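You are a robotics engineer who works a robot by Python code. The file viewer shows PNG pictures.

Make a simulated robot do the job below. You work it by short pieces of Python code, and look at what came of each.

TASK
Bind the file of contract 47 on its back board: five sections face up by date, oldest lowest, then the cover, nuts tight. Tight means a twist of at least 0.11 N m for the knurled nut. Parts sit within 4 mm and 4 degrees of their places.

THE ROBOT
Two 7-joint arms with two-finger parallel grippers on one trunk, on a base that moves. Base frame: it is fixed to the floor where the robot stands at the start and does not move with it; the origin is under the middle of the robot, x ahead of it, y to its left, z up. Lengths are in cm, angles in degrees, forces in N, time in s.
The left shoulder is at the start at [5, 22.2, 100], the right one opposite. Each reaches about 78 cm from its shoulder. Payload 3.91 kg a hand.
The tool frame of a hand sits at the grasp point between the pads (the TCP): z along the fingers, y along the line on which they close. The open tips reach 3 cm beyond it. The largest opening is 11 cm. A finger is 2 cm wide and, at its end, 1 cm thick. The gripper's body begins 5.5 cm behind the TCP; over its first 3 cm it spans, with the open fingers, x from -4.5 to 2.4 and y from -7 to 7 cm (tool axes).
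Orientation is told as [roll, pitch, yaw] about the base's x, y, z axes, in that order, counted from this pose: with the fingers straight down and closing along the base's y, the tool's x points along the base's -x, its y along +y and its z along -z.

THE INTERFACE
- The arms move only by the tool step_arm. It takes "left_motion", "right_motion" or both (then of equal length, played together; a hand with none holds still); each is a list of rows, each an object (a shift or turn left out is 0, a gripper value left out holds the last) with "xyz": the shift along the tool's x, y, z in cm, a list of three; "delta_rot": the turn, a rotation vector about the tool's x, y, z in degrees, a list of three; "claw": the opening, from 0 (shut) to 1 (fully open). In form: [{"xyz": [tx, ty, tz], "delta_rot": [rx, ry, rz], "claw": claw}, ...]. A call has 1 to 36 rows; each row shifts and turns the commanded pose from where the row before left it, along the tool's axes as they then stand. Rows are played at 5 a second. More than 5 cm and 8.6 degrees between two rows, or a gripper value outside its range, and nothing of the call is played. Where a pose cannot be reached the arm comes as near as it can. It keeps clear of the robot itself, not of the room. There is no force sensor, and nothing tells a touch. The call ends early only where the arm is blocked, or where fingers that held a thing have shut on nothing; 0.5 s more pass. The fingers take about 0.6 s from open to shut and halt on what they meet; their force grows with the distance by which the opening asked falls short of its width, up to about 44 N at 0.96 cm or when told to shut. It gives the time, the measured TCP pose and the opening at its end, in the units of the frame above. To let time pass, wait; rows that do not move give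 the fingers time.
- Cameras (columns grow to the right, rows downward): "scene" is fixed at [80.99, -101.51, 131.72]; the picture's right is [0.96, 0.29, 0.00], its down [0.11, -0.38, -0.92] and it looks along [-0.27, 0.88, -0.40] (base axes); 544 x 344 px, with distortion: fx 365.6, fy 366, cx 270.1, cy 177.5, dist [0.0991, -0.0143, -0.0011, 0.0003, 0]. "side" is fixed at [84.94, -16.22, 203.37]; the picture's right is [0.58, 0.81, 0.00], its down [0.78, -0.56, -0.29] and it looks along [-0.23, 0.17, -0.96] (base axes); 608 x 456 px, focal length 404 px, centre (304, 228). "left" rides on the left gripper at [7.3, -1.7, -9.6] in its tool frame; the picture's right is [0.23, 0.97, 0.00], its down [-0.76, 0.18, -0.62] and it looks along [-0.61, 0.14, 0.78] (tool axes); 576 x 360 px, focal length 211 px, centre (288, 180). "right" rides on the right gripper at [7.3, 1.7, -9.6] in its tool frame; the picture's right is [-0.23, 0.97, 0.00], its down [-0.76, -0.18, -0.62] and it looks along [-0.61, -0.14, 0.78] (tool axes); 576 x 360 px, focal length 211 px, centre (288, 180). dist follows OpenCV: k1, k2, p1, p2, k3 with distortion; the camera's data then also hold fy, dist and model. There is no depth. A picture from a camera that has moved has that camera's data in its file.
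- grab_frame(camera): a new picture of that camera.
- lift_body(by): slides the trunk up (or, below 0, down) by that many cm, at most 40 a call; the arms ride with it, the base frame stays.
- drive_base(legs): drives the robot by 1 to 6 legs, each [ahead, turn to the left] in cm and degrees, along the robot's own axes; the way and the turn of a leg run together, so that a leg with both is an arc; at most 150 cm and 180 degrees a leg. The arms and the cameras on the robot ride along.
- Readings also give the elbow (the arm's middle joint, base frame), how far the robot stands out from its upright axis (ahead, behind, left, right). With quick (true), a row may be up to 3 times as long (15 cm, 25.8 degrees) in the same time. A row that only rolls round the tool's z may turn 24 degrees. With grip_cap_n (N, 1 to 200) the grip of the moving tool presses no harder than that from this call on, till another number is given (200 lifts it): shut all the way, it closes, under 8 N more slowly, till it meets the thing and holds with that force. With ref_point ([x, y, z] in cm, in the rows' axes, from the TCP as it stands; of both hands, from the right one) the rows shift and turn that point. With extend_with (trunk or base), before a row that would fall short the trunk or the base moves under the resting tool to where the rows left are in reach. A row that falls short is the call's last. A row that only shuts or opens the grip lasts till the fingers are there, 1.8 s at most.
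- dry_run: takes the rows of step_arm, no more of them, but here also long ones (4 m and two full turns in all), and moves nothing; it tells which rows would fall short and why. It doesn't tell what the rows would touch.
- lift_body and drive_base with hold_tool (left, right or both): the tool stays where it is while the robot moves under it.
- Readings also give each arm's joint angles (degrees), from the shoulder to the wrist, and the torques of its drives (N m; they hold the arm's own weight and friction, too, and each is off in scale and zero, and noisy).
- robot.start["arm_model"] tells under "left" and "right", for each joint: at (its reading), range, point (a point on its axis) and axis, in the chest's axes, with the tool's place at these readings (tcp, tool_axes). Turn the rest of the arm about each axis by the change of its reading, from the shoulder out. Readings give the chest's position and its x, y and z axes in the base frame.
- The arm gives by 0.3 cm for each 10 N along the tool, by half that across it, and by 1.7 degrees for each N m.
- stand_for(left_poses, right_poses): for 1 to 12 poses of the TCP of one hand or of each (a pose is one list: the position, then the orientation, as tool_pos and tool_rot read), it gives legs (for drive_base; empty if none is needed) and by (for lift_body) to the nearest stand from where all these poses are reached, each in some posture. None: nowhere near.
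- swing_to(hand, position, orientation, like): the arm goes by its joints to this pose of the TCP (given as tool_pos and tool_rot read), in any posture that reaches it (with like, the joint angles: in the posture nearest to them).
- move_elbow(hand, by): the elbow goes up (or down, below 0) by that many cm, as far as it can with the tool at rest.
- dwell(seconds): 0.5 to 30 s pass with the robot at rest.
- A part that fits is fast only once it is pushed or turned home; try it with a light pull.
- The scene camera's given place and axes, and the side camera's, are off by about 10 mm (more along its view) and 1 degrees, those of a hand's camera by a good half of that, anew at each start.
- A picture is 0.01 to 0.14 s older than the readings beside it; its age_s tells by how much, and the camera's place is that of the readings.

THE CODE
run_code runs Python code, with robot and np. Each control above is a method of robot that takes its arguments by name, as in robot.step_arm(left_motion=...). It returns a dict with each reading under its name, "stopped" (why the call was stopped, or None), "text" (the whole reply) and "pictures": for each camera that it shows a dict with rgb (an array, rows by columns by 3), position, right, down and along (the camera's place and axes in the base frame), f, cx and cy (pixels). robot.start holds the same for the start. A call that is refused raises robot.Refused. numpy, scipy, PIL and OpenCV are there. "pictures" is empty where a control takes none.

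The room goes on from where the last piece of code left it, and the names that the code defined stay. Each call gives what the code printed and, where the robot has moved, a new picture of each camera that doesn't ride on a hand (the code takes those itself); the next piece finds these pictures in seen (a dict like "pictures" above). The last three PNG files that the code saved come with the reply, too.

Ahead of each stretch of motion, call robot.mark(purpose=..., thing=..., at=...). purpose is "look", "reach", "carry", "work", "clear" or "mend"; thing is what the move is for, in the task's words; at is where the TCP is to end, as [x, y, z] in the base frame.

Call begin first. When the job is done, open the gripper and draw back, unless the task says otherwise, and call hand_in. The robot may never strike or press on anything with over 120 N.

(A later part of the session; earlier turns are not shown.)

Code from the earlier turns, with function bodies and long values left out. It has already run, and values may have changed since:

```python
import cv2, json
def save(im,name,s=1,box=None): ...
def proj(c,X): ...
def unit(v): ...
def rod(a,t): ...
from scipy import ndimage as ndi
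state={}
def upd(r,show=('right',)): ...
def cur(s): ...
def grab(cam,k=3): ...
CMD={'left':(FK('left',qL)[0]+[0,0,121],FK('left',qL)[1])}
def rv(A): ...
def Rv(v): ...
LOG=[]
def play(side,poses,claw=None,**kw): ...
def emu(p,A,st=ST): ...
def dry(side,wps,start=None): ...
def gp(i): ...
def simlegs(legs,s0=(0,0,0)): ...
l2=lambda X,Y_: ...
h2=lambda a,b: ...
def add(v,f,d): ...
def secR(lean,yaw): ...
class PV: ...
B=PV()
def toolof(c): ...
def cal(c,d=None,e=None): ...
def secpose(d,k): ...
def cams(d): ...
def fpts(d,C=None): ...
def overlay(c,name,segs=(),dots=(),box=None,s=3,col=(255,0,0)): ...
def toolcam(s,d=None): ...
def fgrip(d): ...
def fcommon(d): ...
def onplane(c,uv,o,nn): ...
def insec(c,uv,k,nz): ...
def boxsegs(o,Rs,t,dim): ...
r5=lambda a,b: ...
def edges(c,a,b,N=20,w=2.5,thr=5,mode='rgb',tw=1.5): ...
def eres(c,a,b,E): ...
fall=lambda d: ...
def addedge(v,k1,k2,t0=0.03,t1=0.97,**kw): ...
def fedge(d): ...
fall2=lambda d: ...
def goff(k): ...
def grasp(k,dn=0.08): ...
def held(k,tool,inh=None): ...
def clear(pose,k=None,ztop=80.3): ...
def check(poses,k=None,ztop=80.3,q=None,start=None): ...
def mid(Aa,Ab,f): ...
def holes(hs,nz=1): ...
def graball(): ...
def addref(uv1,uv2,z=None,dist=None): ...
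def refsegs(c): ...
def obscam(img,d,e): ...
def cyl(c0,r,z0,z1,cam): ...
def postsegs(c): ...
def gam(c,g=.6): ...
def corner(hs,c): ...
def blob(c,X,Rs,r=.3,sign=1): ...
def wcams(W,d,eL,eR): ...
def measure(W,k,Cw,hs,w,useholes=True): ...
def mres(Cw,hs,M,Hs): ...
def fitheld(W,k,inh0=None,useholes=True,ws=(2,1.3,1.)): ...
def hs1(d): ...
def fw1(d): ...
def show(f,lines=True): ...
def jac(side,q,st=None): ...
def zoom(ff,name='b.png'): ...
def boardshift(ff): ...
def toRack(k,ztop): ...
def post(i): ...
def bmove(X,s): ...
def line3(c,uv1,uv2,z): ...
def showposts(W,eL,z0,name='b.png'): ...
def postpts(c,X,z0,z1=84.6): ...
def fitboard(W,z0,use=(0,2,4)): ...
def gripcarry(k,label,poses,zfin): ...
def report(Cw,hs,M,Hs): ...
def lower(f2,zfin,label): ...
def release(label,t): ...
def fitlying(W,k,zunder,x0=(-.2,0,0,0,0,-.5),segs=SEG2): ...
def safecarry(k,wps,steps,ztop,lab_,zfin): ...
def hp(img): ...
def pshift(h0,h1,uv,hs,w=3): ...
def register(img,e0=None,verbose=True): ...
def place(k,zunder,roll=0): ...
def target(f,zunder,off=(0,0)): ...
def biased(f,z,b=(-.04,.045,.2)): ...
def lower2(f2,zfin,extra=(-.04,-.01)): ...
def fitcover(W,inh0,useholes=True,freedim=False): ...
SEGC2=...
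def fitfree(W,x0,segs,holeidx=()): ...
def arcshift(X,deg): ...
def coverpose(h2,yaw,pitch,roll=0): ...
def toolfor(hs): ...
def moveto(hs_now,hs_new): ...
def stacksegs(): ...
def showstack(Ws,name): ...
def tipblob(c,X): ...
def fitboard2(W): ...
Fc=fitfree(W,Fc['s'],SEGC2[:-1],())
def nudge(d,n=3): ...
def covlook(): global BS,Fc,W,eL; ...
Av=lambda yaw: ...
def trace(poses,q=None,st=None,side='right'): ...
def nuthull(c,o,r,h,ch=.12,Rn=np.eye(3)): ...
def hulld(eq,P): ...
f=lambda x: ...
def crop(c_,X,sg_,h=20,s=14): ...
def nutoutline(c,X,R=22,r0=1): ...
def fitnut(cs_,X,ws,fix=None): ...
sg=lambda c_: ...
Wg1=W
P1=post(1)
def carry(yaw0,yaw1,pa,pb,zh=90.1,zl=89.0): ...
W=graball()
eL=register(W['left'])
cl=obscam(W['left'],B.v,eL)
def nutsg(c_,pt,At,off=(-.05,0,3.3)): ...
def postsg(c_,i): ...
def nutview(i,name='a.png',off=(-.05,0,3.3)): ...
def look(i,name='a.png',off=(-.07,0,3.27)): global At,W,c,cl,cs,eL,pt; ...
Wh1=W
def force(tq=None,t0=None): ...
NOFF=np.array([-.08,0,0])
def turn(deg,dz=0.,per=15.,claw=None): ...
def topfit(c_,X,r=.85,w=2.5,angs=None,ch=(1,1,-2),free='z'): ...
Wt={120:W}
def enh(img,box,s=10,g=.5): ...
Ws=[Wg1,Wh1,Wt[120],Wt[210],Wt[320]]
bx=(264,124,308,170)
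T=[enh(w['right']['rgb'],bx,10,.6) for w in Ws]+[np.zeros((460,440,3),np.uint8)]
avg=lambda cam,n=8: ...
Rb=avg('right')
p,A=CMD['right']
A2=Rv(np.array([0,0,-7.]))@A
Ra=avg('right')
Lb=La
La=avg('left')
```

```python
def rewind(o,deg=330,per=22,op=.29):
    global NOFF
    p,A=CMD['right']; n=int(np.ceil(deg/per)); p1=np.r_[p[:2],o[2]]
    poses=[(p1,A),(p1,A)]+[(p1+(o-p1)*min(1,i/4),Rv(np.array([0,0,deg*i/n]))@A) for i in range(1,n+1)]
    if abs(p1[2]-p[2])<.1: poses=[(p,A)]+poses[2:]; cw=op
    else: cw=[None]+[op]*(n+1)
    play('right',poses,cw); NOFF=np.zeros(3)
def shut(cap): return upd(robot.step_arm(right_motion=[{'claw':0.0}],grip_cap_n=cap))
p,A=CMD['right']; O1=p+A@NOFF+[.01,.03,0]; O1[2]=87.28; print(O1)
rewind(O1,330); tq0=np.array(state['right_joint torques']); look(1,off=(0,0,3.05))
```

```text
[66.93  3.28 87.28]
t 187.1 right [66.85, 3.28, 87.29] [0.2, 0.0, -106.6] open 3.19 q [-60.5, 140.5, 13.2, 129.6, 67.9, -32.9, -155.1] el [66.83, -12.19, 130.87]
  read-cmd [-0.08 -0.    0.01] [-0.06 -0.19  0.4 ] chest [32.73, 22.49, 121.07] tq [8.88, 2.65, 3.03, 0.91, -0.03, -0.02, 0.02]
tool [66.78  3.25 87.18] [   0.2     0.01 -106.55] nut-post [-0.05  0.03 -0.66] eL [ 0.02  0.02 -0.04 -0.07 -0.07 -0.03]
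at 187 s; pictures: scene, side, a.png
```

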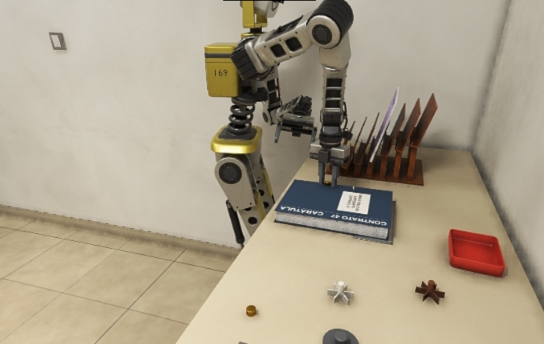

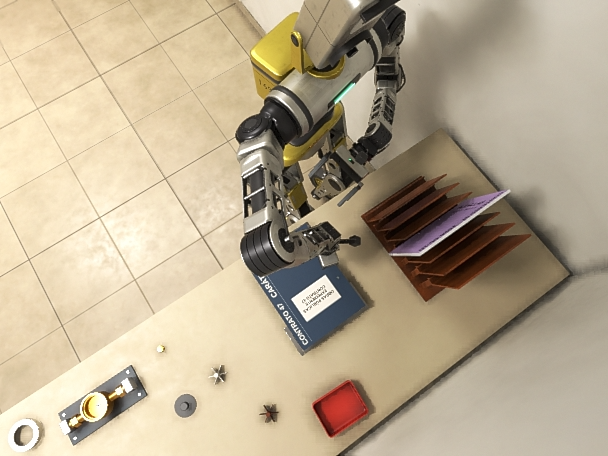

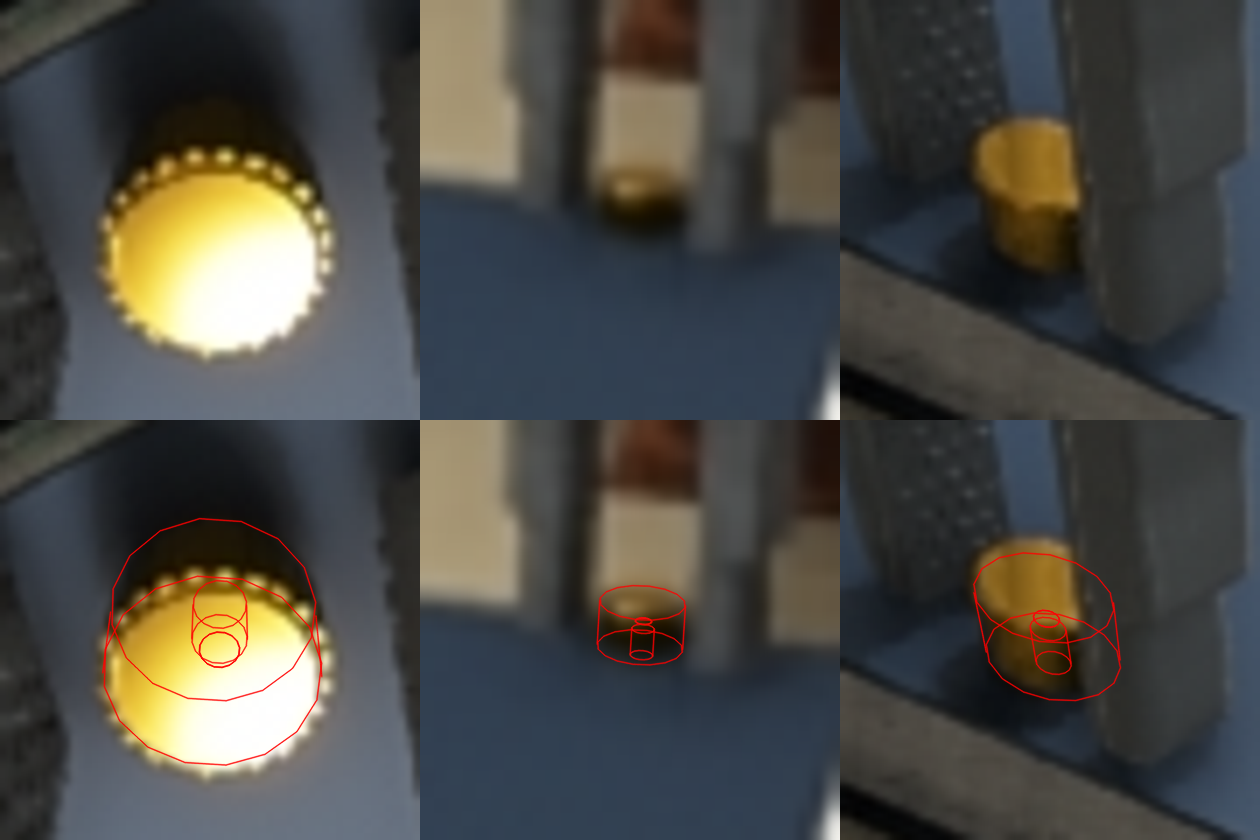

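```python
def stroke(chunks=(80,80,80,80),lim=.19,pitch=.08):
    tot=0
    for d in chunks:
        turn(d,-pitch*d/360,20); tot+=d; print('   turned',tot,'applied',force())
        if abs(state['right_joint torques'][6]-.05)>lim-.05: break
    return tot
Rb=avg('right'); shut(20); stroke(); look(1,off=(0,0,3.05)); print(topfit(cl,np.r_[P1[:2],85.35])); Ra=avg('right'); La=avg('left')
save(np.vstack([np.hstack([enh(im,(264,124,309,169),12,.6) for im in(Rb,Ra)]),np.hstack([enh(im,(151,53,187,89),15,.6) for im in(Lb,La)])]),'b.png')
```

```text
t 188.3 right [66.87, 3.26, 87.29] [0.2, 0.0, -106.8] open 1.84 q [-60.5, 140.5, 13.2, 129.5, 67.9, -32.9, -154.8] el [66.83, -12.19, 130.87]
t 189.6 right [66.88, 3.27, 87.28] [0.2, -0.2, 173.0] open 1.83 q [-64.6, 131.2, 21.4, 129.3, 69.5, -42.5, -81.8] el [65.77, -15.92, 127.8]
  read-cmd [-0.05 -0.01  0.02] [-0.17  0.22  0.  ] chest [32.73, 22.44, 121.03] tq [9.07, 2.4, 4.11, -0.31, -0.2, 0.0, 0.04]
   turned 80 applied [ 2.77  0.76 -0.51 -0.07  0.12 -0.04]
t 191.3 right [66.88, 3.27, 87.26] [0.0, 0.2, 93.0] open 1.83 q [-65.4, 130.4, 22.1, 129.3, 68.5, -43.2, -1.4] el [65.4, -15.95, 127.97]
  read-cmd [-0.05 -0.01  0.02] [-0.2  -0.01  0.  ] chest [32.9, 22.33, 121.22] tq [11.06, 1.71, 3.74, 1.14, 0.07, -0.36, -0.03]
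   turned 160 applied [-0.19 -2.73  9.64  0.15  0.07  0.03]
t 192.5 right [66.89, 3.25, 87.25] [0.1, 0.2, 13.2] open 1.83 q [-65.8, 129.6, 22.8, 129.2, 68.9, -43.8, 77.5] el [65.29, -16.4, 127.52]
  read-cmd [-0.04 -0.03  0.02] [0.05 0.22 0.2 ] chest [32.9, 22.31, 121.2] tq [10.58, 2.0, 4.51, 0.51, -0.11, -0.16, 0.01]
   turned 240 applied [ 1.5  -0.8   6.82  0.03  0.08 -0.01]
t 193.8 right [66.89, 3.25, 87.26] [-0.2, -0.1, -67.0] open 1.83 q [-66.2, 128.7, 23.7, 129.4, 68.7, -44.9, 157.3] el [65.33, -16.46, 127.23]
  read-cmd [-0.04 -0.03  0.05] [-0.17  0.15 -0.  ] chest [32.89, 22.52, 121.12] tq [10.32, 2.5, 4.67, 0.54, -0.04, -0.22, 0.03]
   turned 320 applied [ 1.36 -0.46  6.89 -0.06  0.11 -0.03]
tool [66.87  3.21 87.18] [ -0.16  -0.09 -66.98] nut-post [ 0.02 -0.01 -0.66] eL [ 0.03 -0.   -0.07 -0.08 -0.09 -0.04]
(array([66.8 ,  3.19, 85.32]), np.float64(0.9249530640503764), np.float64(0.018009312844178393))
at 194 s; pictures: scene, side, a.png, b.png
```

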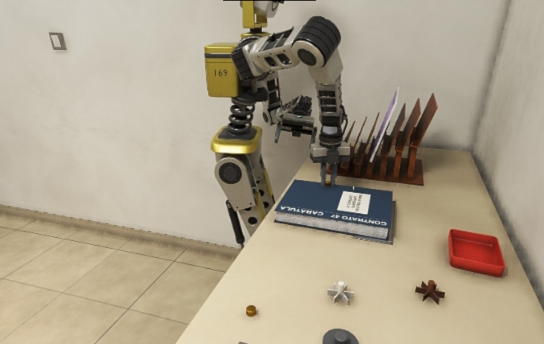

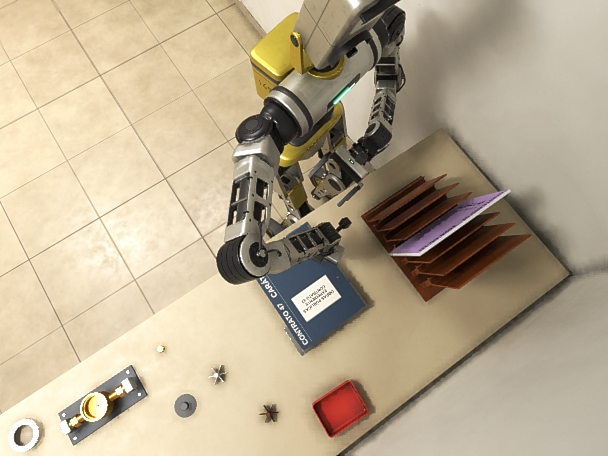

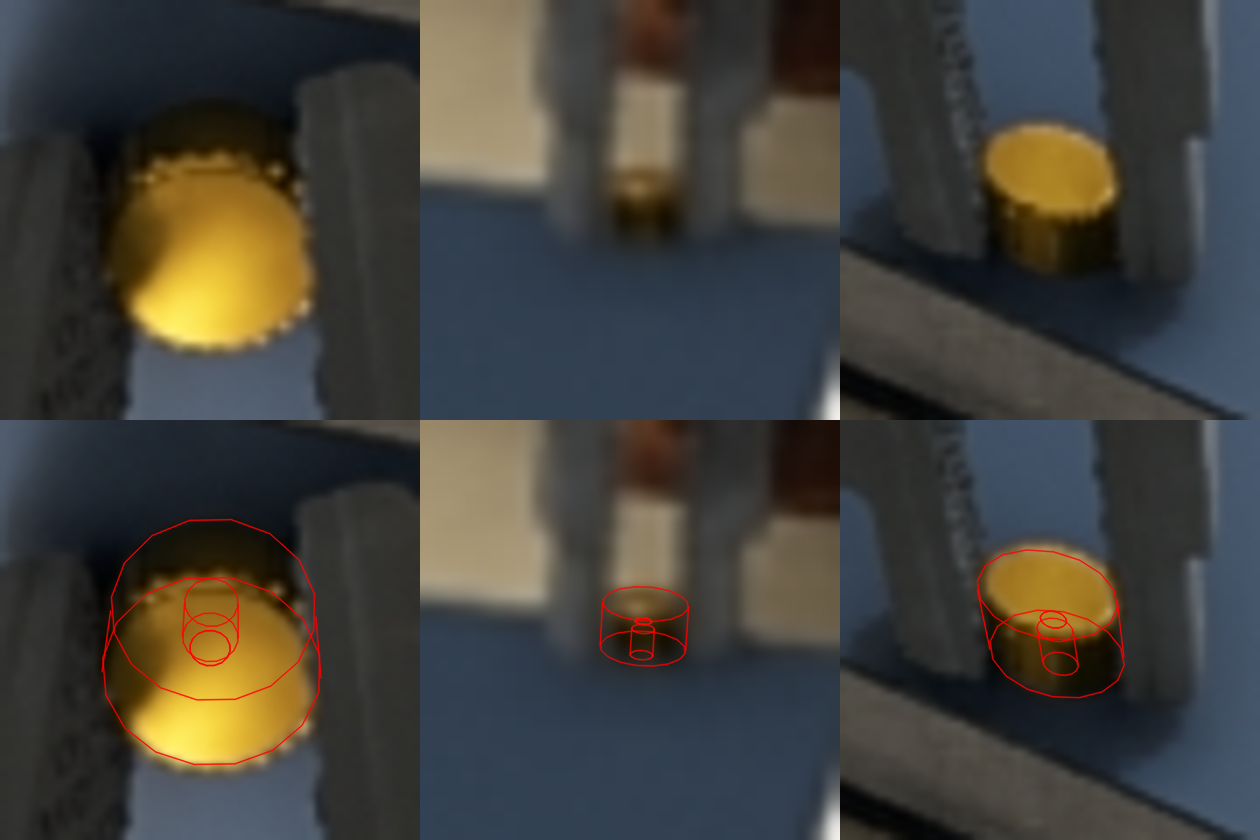

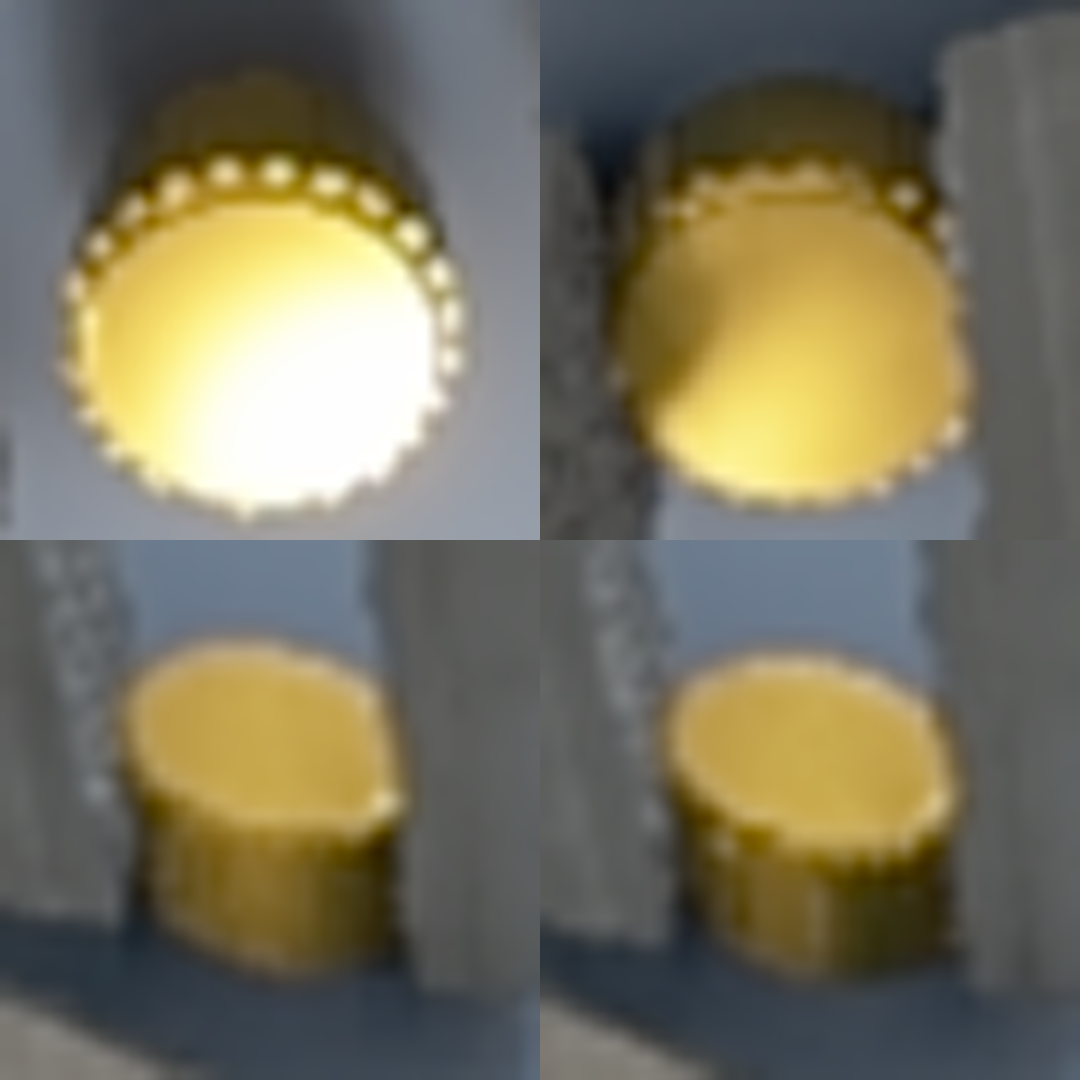

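```python
def axprof(img,e,P=P1):
    c_=obscam({'rgb':img} if not isinstance(img,dict) else img,B.v,e); dv=unit((P-c_['position'])*[1,1,0]); g=c_['rgb'].astype(float); g=g[...,0]-g[...,2]; out=[]
    for sgn,r,z0,z1 in((1,.88,84.9,85.9),(-1,.93,83.6,84.6)):
        zz=np.arange(z0,z1,.01); s=0
        for a in np.radians(np.arange(-30,11,5)):
            U=proj(c_,np.c_[np.tile((P+sgn*r*(rod([0,0,1],a)@dv))[:2],(len(zz),1)),zz]); s=s+ndi.map_coordinates(g,[U[:,1]-.5,U[:,0]-.5],order=3)
        d=-sgn*np.gradient(ndi.gaussian_filter1d(s,6)); out.append(zz[np.argmax(d)])
    return np.round(out,2)
for nm,w in (('120',Wt[120]),('320',Wt[320]),('647',W)): print(nm,axprof(w['left'],register(w['left'],verbose=False)))
Wt[647]=W
Fc=fitfree(W,Fc['s'],[SEGC2[i] for i in(0,1,2,3,4,5,6,7,8)],())
Sa=avg('scene'); save(np.hstack([enh(im,(308,168,348,198),16,.6) for im in(Wt[320]['scene']['rgb'],Sa)]),'b.png')
```

```text
120 [85.49 84.26]
320 [85.49 84.26]
647 [85.39 84.19]
centre off [-0.12 -0.08  0.03  0.07  0.03  0.2 ] [0.02 0.03 0.02 0.11 0.17 0.18]
edges 9 worst 2.7 []
holes - tips [-0.15 -0.09 -1.05] [-0.16 -0.06 -1.04] tilt [0.07 0.03 0.2 ]
at 194 s; pictures: b.png
```

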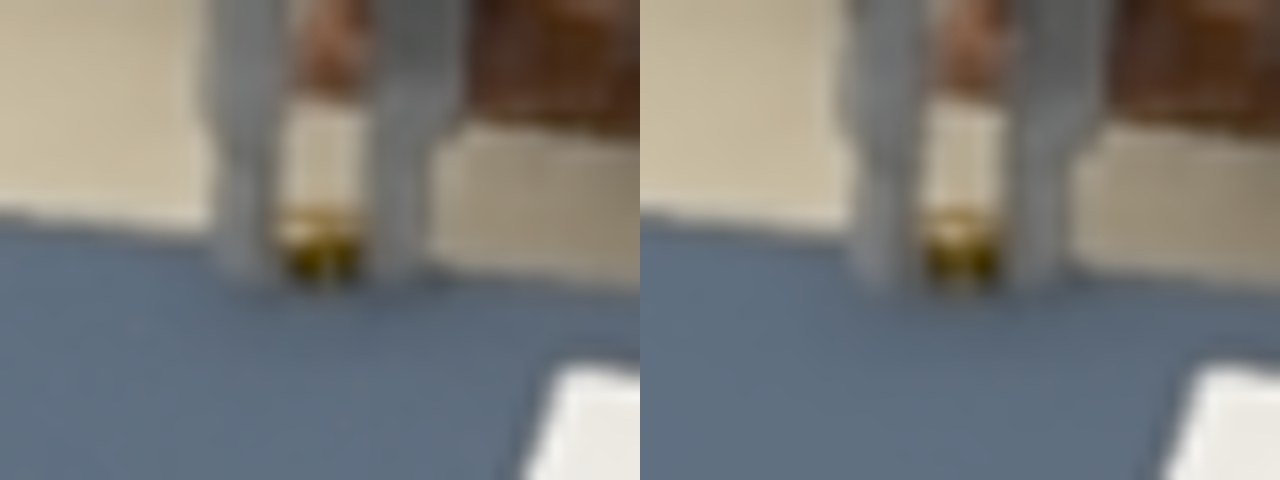

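```python
O1=np.array([66.91,3.29,87.22]); rewind(O1,325); tq0=np.array(state['right_joint torques'])
Rb=avg('right'); shut(20); stroke((80,80,85,80),pitch=.1); look(1,off=(0,0,3.05)); print(axprof(W['left'],eL)); Ra=avg('right'); Lb=La; La=avg('left')
save(np.vstack([np.hstack([enh(im,(264,124,309,169),12,.6) for im in(Rb,Ra)]),np.hstack([enh(im,(151,53,187,89),15,.6) for im in(Lb,La)])]),'b.png')
```

```text
t 198.0 right [66.69, 3.12, 87.36] [0.1, -0.3, -101.8] open 3.22 q [-60.2, 140.7, 13.1, 129.8, 68.3, -33.0, -160.0] el [67.08, -12.02, 131.22]
  read-cmd [-0.22 -0.17  0.14] [-0.31 -0.04  0.2 ] chest [32.87, 22.54, 121.09] tq [9.25, 1.7, 2.98, 0.55, 0.08, -0.04, 0.04]
t 199.2 right [66.91, 3.17, 87.39] [0.1, -0.3, -101.8] open 1.8 q [-60.2, 140.8, 13.2, 129.7, 68.3, -33.1, -159.8] el [67.08, -12.02, 131.22]
t 200.4 right [66.91, 3.17, 87.37] [0.2, 0.0, 178.0] open 1.8 q [-64.1, 131.8, 20.6, 129.5, 69.0, -42.0, -85.9] el [65.72, -15.2, 128.44]
  read-cmd [ 0.   -0.12  0.17] [-0.2   0.01  0.  ] chest [32.86, 22.53, 121.12] tq [8.72, 1.77, 2.88, 0.57, -0.02, 0.22, 0.05]
   turned 80 applied [ 0.14  1.31 -3.23  0.01 -0.06 -0.  ]
t 201.7 right [66.92, 3.17, 87.35] [0.2, 0.1, 98.1] open 1.8 q [-64.8, 130.7, 21.7, 129.4, 69.3, -42.9, -7.0] el [65.3, -15.98, 127.95]
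  read-cmd [ 0.01 -0.12  0.17] [-0.13  0.18  0.1 ] chest [32.85, 22.53, 121.12] tq [7.44, 1.9, 3.33, 0.65, 0.04, 0.05, 0.11]
   turned 160 applied [-0.23  2.03 -4.49 -0.2  -0.08 -0.05]
t 203.0 right [66.79, 3.23, 87.32] [0.0, 0.0, 13.3] open 1.8 q [-64.1, 131.6, 20.6, 129.4, 69.1, -41.7, 78.6] el [65.51, -15.26, 128.54]
  read-cmd [-0.12 -0.06  0.17] [0.  0.  0.3] chest [32.85, 22.55, 121.11] tq [7.5, 2.1, 3.08, 0.79, 0.08, -0.02, 0.06]
   turned 245 applied [-0.63  1.59 -4.12 -0.2  -0.06 -0.  ]
t 204.3 right [66.79, 3.23, 87.3] [0.1, 0.1, -66.9] open 1.8 q [-66.6, 128.1, 24.3, 129.3, 68.6, -45.3, 156.8] el [65.23, -16.67, 127.17]
  read-cmd [-0.12 -0.06  0.17] [ 0.13 -0.05  0.1 ] chest [32.8, 22.43, 121.18] tq [8.35, 1.94, 3.95, 1.02, 0.15, 0.08, 0.02]
   turned 325 applied [-0.59  1.92  0.09 -0.16  0.01  0.02]
tool [66.93  3.27 87.22] [  0.1    0.08 -66.94] nut-post [ 0.09  0.06 -0.62] eL [ 0.02 -0.   -0.05 -0.07 -0.07 -0.03]
[85.29 84.1 ]
at 204 s; pictures: scene, side, a.png, b.png
```

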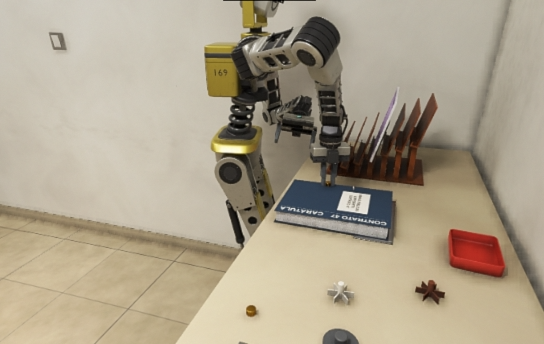

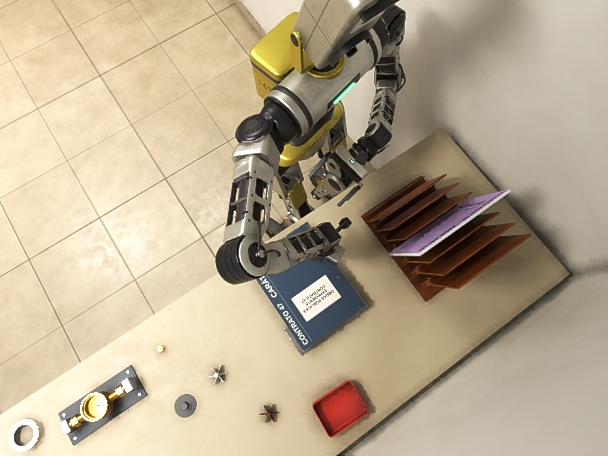

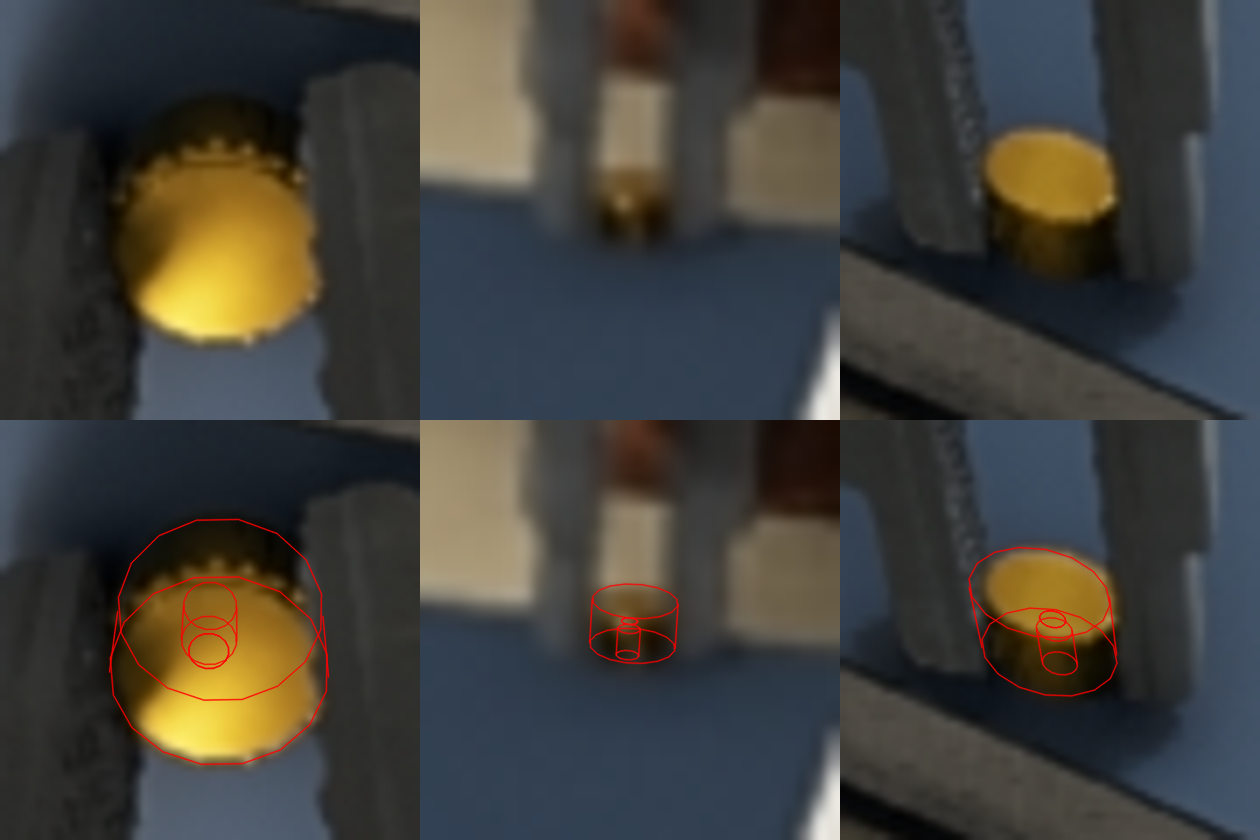

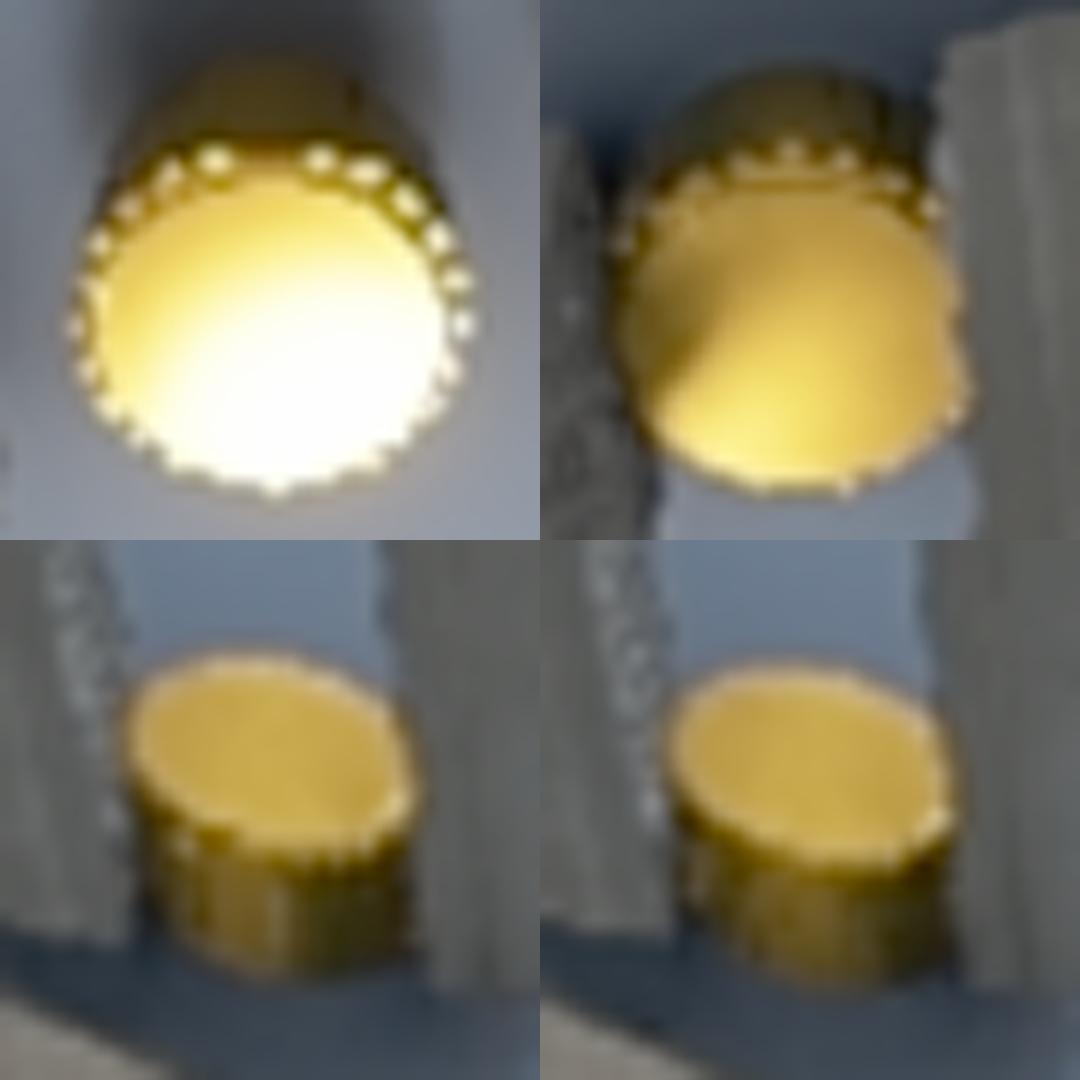

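```python
O1=np.array([66.91,3.27,87.24]); rewind(O1,325); tq0=np.array(state['right_joint torques'])
Rb=avg('right'); shut(20); tot=stroke((80,80,85,80),pitch=.1); look(1,off=(0,0,3.2)); print(axprof(W['left'],eL)); Ra=avg('right'); Lb=La; La=avg('left')
save(np.vstack([np.hstack([enh(im,(264,124,309,169),12,.6) for im in(Rb,Ra)]),np.hstack([enh(im,(151,53,187,89),15,.6) for im in(Lb,La)])]),'b.png')
```

```text
t 208.2 right [66.81, 3.16, 87.34] [0.2, -0.2, -101.4] open 3.19 q [-60.5, 139.7, 13.8, 129.8, 68.1, -33.9, -160.8] el [66.68, -12.63, 130.81]
  read-cmd [-0.1  -0.11  0.1 ] [-0.24 -0.16  0.6 ] chest [32.78, 22.52, 121.04] tq [8.75, 1.4, 3.07, 0.39, -0.02, -0.12, 0.06]
t 209.5 right [66.81, 3.13, 87.32] [0.2, -0.1, -101.5] open 1.79 q [-60.5, 139.7, 13.8, 129.7, 68.1, -33.9, -160.8] el [66.68, -12.63, 130.81]
t 210.7 right [66.82, 3.14, 87.3] [0.0, -0.4, 178.2] open 1.78 q [-64.7, 130.8, 21.5, 129.3, 69.6, -42.5, -87.3] el [65.47, -15.93, 128.05]
  read-cmd [-0.09 -0.13  0.08] [0.01 0.4  0.2 ] chest [32.76, 22.49, 121.09] tq [9.91, 2.06, 4.44, 0.08, -0.3, 0.05, 0.06]
   turned 80 applied [ 1.74  1.62  2.7  -0.1  -0.04  0.01]
t 212.0 right [66.83, 3.16, 87.29] [0.1, 0.2, 98.2] open 1.78 q [-65.0, 130.4, 22.1, 129.4, 69.2, -43.3, -7.1] el [65.38, -16.04, 127.98]
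  read-cmd [-0.08 -0.11  0.09] [-0.21  0.07  0.2 ] chest [32.76, 22.49, 121.03] tq [7.59, 1.63, 3.24, 0.69, -0.1, -0.04, 0.05]
   turned 160 applied [-0.48  1.38 -2.79 -0.13 -0.09  0.03]
t 213.5 right [66.8, 3.18, 87.32] [0.0, -0.1, 13.4] open 1.78 q [-64.6, 130.9, 21.3, 129.5, 68.6, -42.4, 78.4] el [65.45, -15.94, 128.1]
  read-cmd [-0.11 -0.09  0.15] [ 0.02 -0.1   0.4 ] chest [32.77, 22.49, 121.07] tq [8.71, 2.37, 3.42, 0.6, 0.1, 0.07, -0.05]
   turned 245 applied [-0.23  1.43  0.2  -0.09  0.12  0.1 ]
t 214.7 right [66.8, 3.18, 87.3] [-0.1, -0.2, -66.9] open 1.78 q [-66.5, 128.3, 24.4, 129.5, 68.7, -45.7, 157.1] el [64.99, -16.83, 126.99]
  read-cmd [-0.11 -0.09  0.15] [-0.22  0.01  0.1 ] chest [32.76, 22.52, 121.01] tq [8.2, 1.72, 3.21, 1.21, -0.08, 0.19, 0.05]
   turned 325 applied [-1.14  1.96 -1.47 -0.05 -0.14  0.03]
tool [66.83  3.16 87.22] [ -0.06  -0.25 -66.87] nut-post [-0.01 -0.07 -0.77] eL [ 0.01  0.03 -0.02 -0.   -0.01 -0.01]
[85.25 84.08]
at 215 s; pictures: scene, side, a.png, b.png
```

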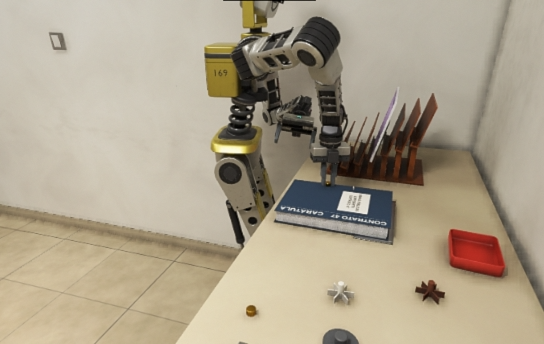

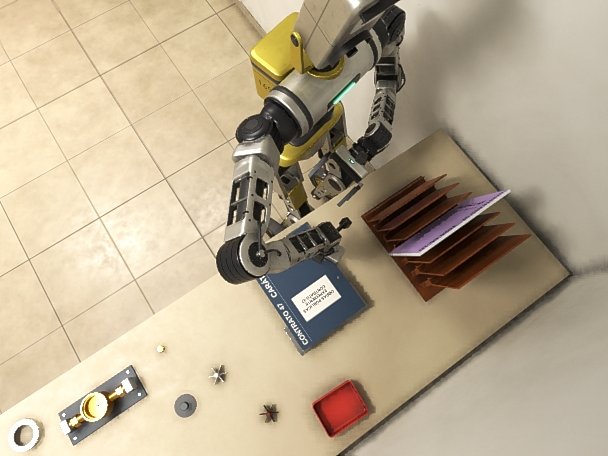

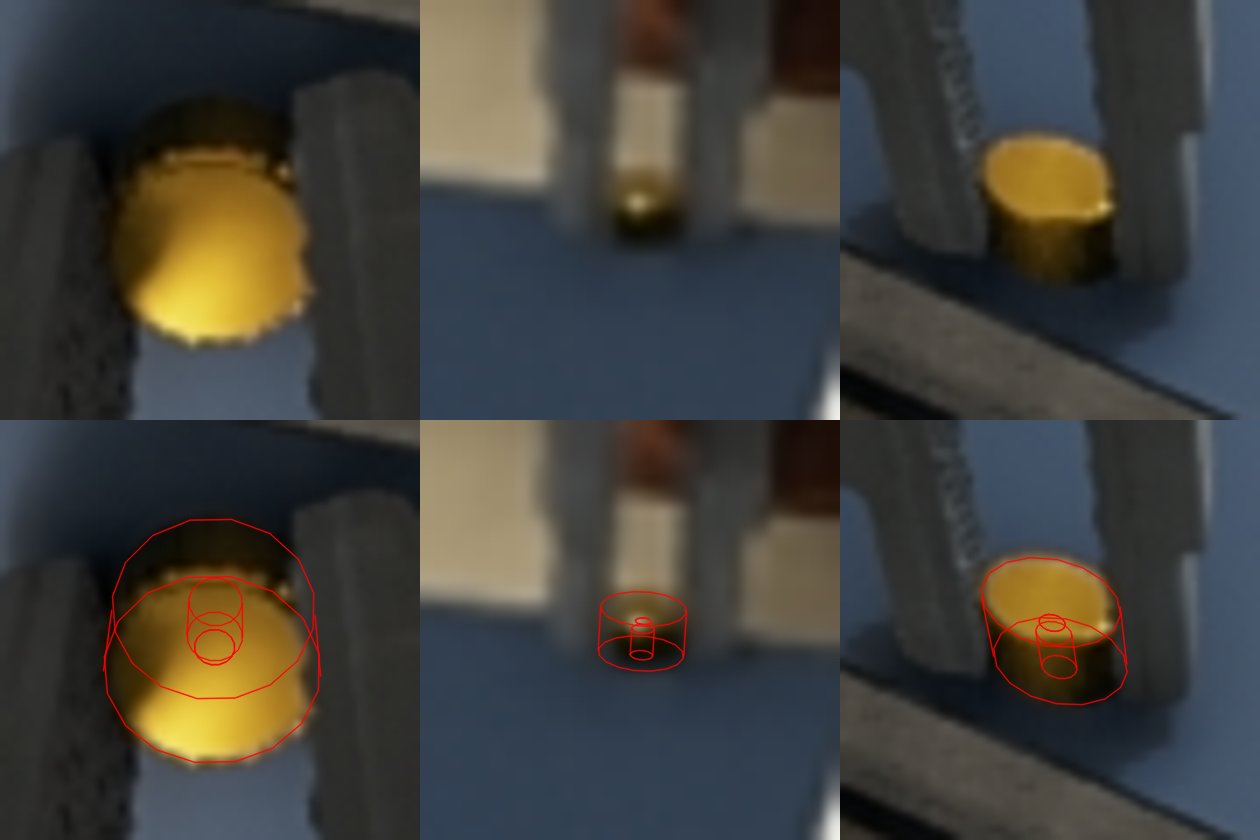

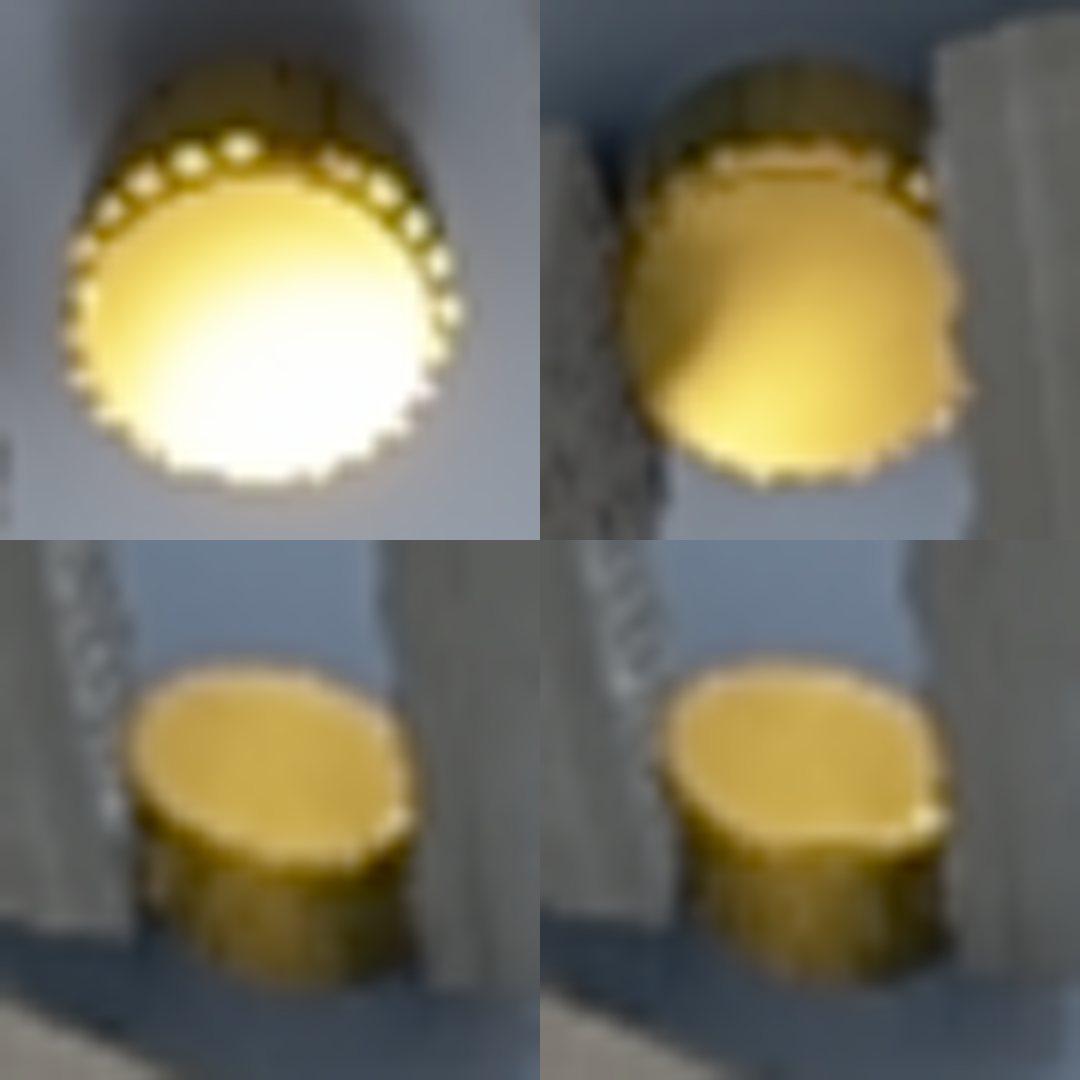

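```python
Rb=Ra; Lb=La; turn(7,0); look(1,off=(0,0,3.2)); print(axprof(W['left'],eL)); Ra=avg('right'); La=avg('left')
def hpv(im,box,s,k=6):
    g=np.log(im[...,0]+8); g=(g-ndi.gaussian_filter(g,(.01,1.5)))[box[1]:box[3],box[0]:box[2]]; return cv2.cvtColor(cv2.resize(np.clip(128+128*k*g,0,255).astype(np.uint8),None,fx=s,fy=s,interpolation=cv2.INTER_CUBIC),cv2.COLOR_GRAY2RGB)
bxr=(264,124,309,154); bxl=(151,62,187,86)
save(np.vstack([np.hstack([enh(R_,bxr,12,.6),hpv(R_,bxr,12)]) for R_ in(Rb,Ra)]+[np.hstack([enh(L_,bxl,15,.6),hpv(L_,bxl,15)]) for L_ in(Lb,La)]),'b.png')
```

```text
t 215.1 right [66.8, 3.17, 87.29] [-0.1, 0.0, -73.5] open 1.78 q [-66.6, 128.2, 24.3, 129.3, 68.8, -45.4, 163.4] el [64.96, -16.81, 127.12]
  read-cmd [-0.11 -0.1   0.14] [-0.03  0.1   0.5 ] chest [32.77, 22.51, 121.07] tq [8.43, 2.03, 2.98, 0.65, 0.14, 0.24, 0.07]
tool [66.84  3.13 87.23] [ -0.02  -0.03 -73.55] nut-post [-0.01 -0.09 -0.76] eL [ 0.03  0.02 -0.02 -0.09 -0.12 -0.02]
[85.21 84.06]
at 215 s; pictures: scene, side, a.png, b.png
```

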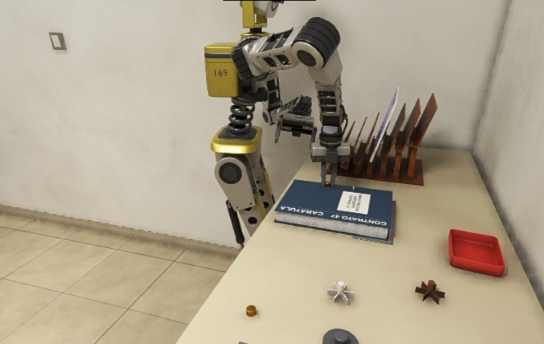

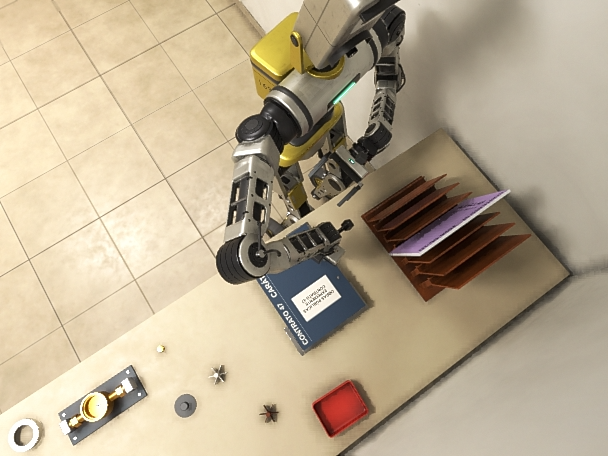

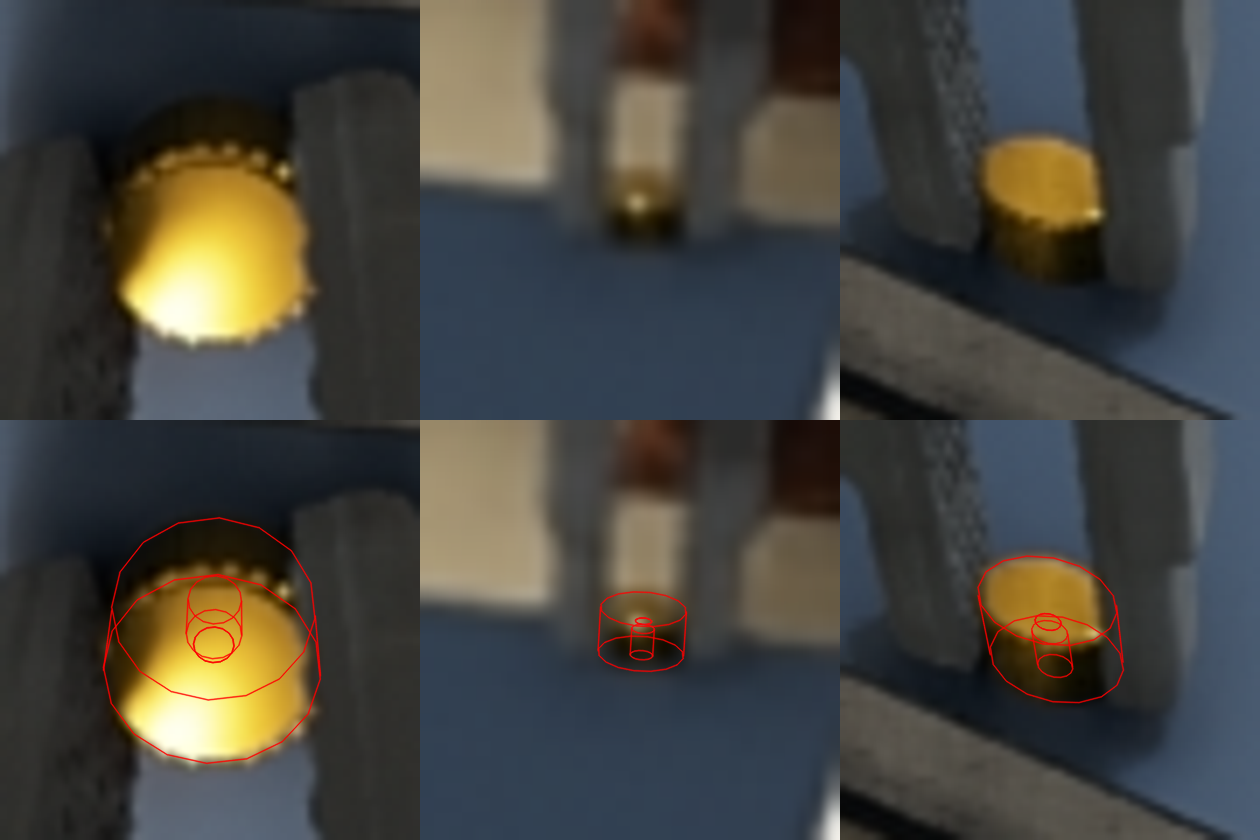

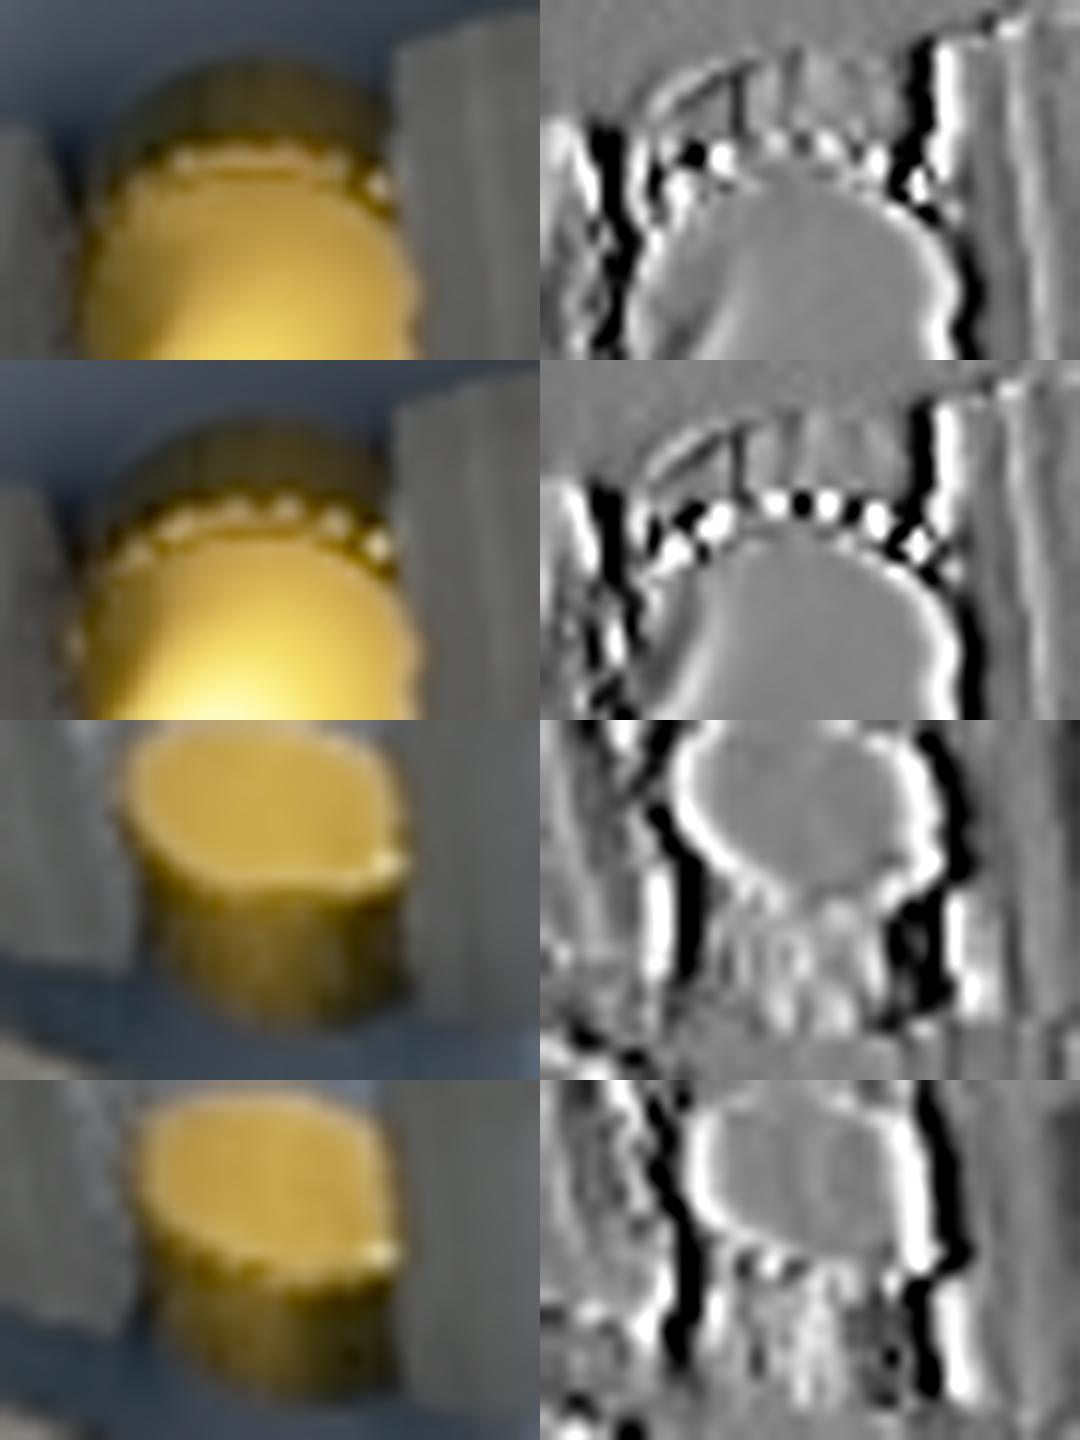

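```python
O1=np.array([66.91,3.25,87.20]); rewind(O1,330); tq0=np.array(state['right_joint torques'])
Rb=avg('right'); shut(20); tot=stroke((80,80,80,80),pitch=.1); look(1,off=(0,0,3.2)); print(axprof(W['left'],eL)); Ra=avg('right'); Lb=La; La=avg('left')
def knurl(): save(np.vstack([np.hstack([enh(R_,bxr,12,.6),hpv(R_,bxr,12)]) for R_ in(Rb,Ra)]+[np.hstack([enh(L_,bxl,15,.6),hpv(L_,bxl,15)]) for L_ in(Lb,La)]),'b.png')
knurl()
```

```text
t 219.0 right [66.75, 3.25, 87.33] [0.3, 0.0, -103.5] open 3.16 q [-61.1, 139.9, 14.1, 129.5, 67.9, -33.8, -158.4] el [67.04, -11.87, 130.69]
  read-cmd [-0.16  0.    0.13] [-0.07 -0.29  0.5 ] chest [32.89, 22.38, 121.11] tq [9.43, 2.53, 3.18, 0.63, 0.1, -0.01, -0.02]
t 220.2 right [66.78, 3.28, 87.34] [0.3, 0.0, -103.4] open 1.82 q [-61.0, 139.9, 14.1, 129.5, 67.9, -33.7, -158.5] el [67.04, -11.87, 130.69]
t 221.5 right [66.9, 3.26, 87.27] [0.1, 0.4, 176.4] open 1.82 q [-65.1, 130.8, 21.7, 129.4, 68.2, -42.9, -84.2] el [65.62, -16.2, 127.83]
  read-cmd [-0.01  0.01  0.09] [-0.13 -0.39  0.4 ] chest [32.91, 22.4, 121.1] tq [7.15, 1.62, 3.45, 2.4, 0.4, 0.22, 0.06]
   turned 80 applied [-3.67  2.02 -1.8  -0.08 -0.16 -0.06]
t 222.6 right [66.79, 3.3, 87.23] [-0.1, 0.0, 96.5] open 1.8 q [-65.8, 129.8, 22.9, 129.6, 68.1, -44.0, -4.9] el [65.28, -16.18, 127.21]
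  read-cmd [-0.12  0.05  0.07] [ 0.01 -0.1   0.5 ] chest [32.9, 22.4, 121.08] tq [8.11, 1.59, 3.3, 0.75, 0.27, -0.04, 0.14]
   turned 160 applied [-0.69  0.32 -1.9  -0.03 -0.03 -0.16]
t 223.9 right [66.78, 3.19, 87.15] [-0.3, 0.1, 16.5] open 1.85 q [-64.8, 131.7, 20.9, 129.3, 68.5, -42.0, 75.9] el [65.8, -15.56, 127.97]
  read-cmd [-0.13 -0.06  0.02] [-0.32  0.01  0.5 ] chest [32.87, 22.43, 121.11] tq [7.78, 1.71, 3.06, 0.76, 0.08, 0.14, 0.16]
   turned 240 applied [-0.47  1.25 -5.   -0.03 -0.15 -0.16]
t 225.1 right [66.83, 3.22, 87.1] [0.0, -0.1, -63.7] open 1.84 q [-66.2, 128.9, 23.5, 129.4, 68.4, -44.6, 154.5] el [65.18, -16.14, 127.19]
  read-cmd [-0.08 -0.03 -0.01] [-0.09 -0.04  0.3 ] chest [32.8, 22.44, 121.09] tq [8.41, 1.62, 2.57, 0.44, 0.15, -0.21, 0.09]
   turned 320 applied [-0.33 -1.12 -2.53  0.03 -0.05 -0.11]
tool [66.79  3.15 87.08] [ -0.    -0.11 -63.76] nut-post [-0.05 -0.08 -0.91] eL [ 0.02  0.03 -0.04 -0.05 -0.06 -0.03]
[85.2  84.06]
at 225 s; pictures: scene, side, a.png, b.png
```

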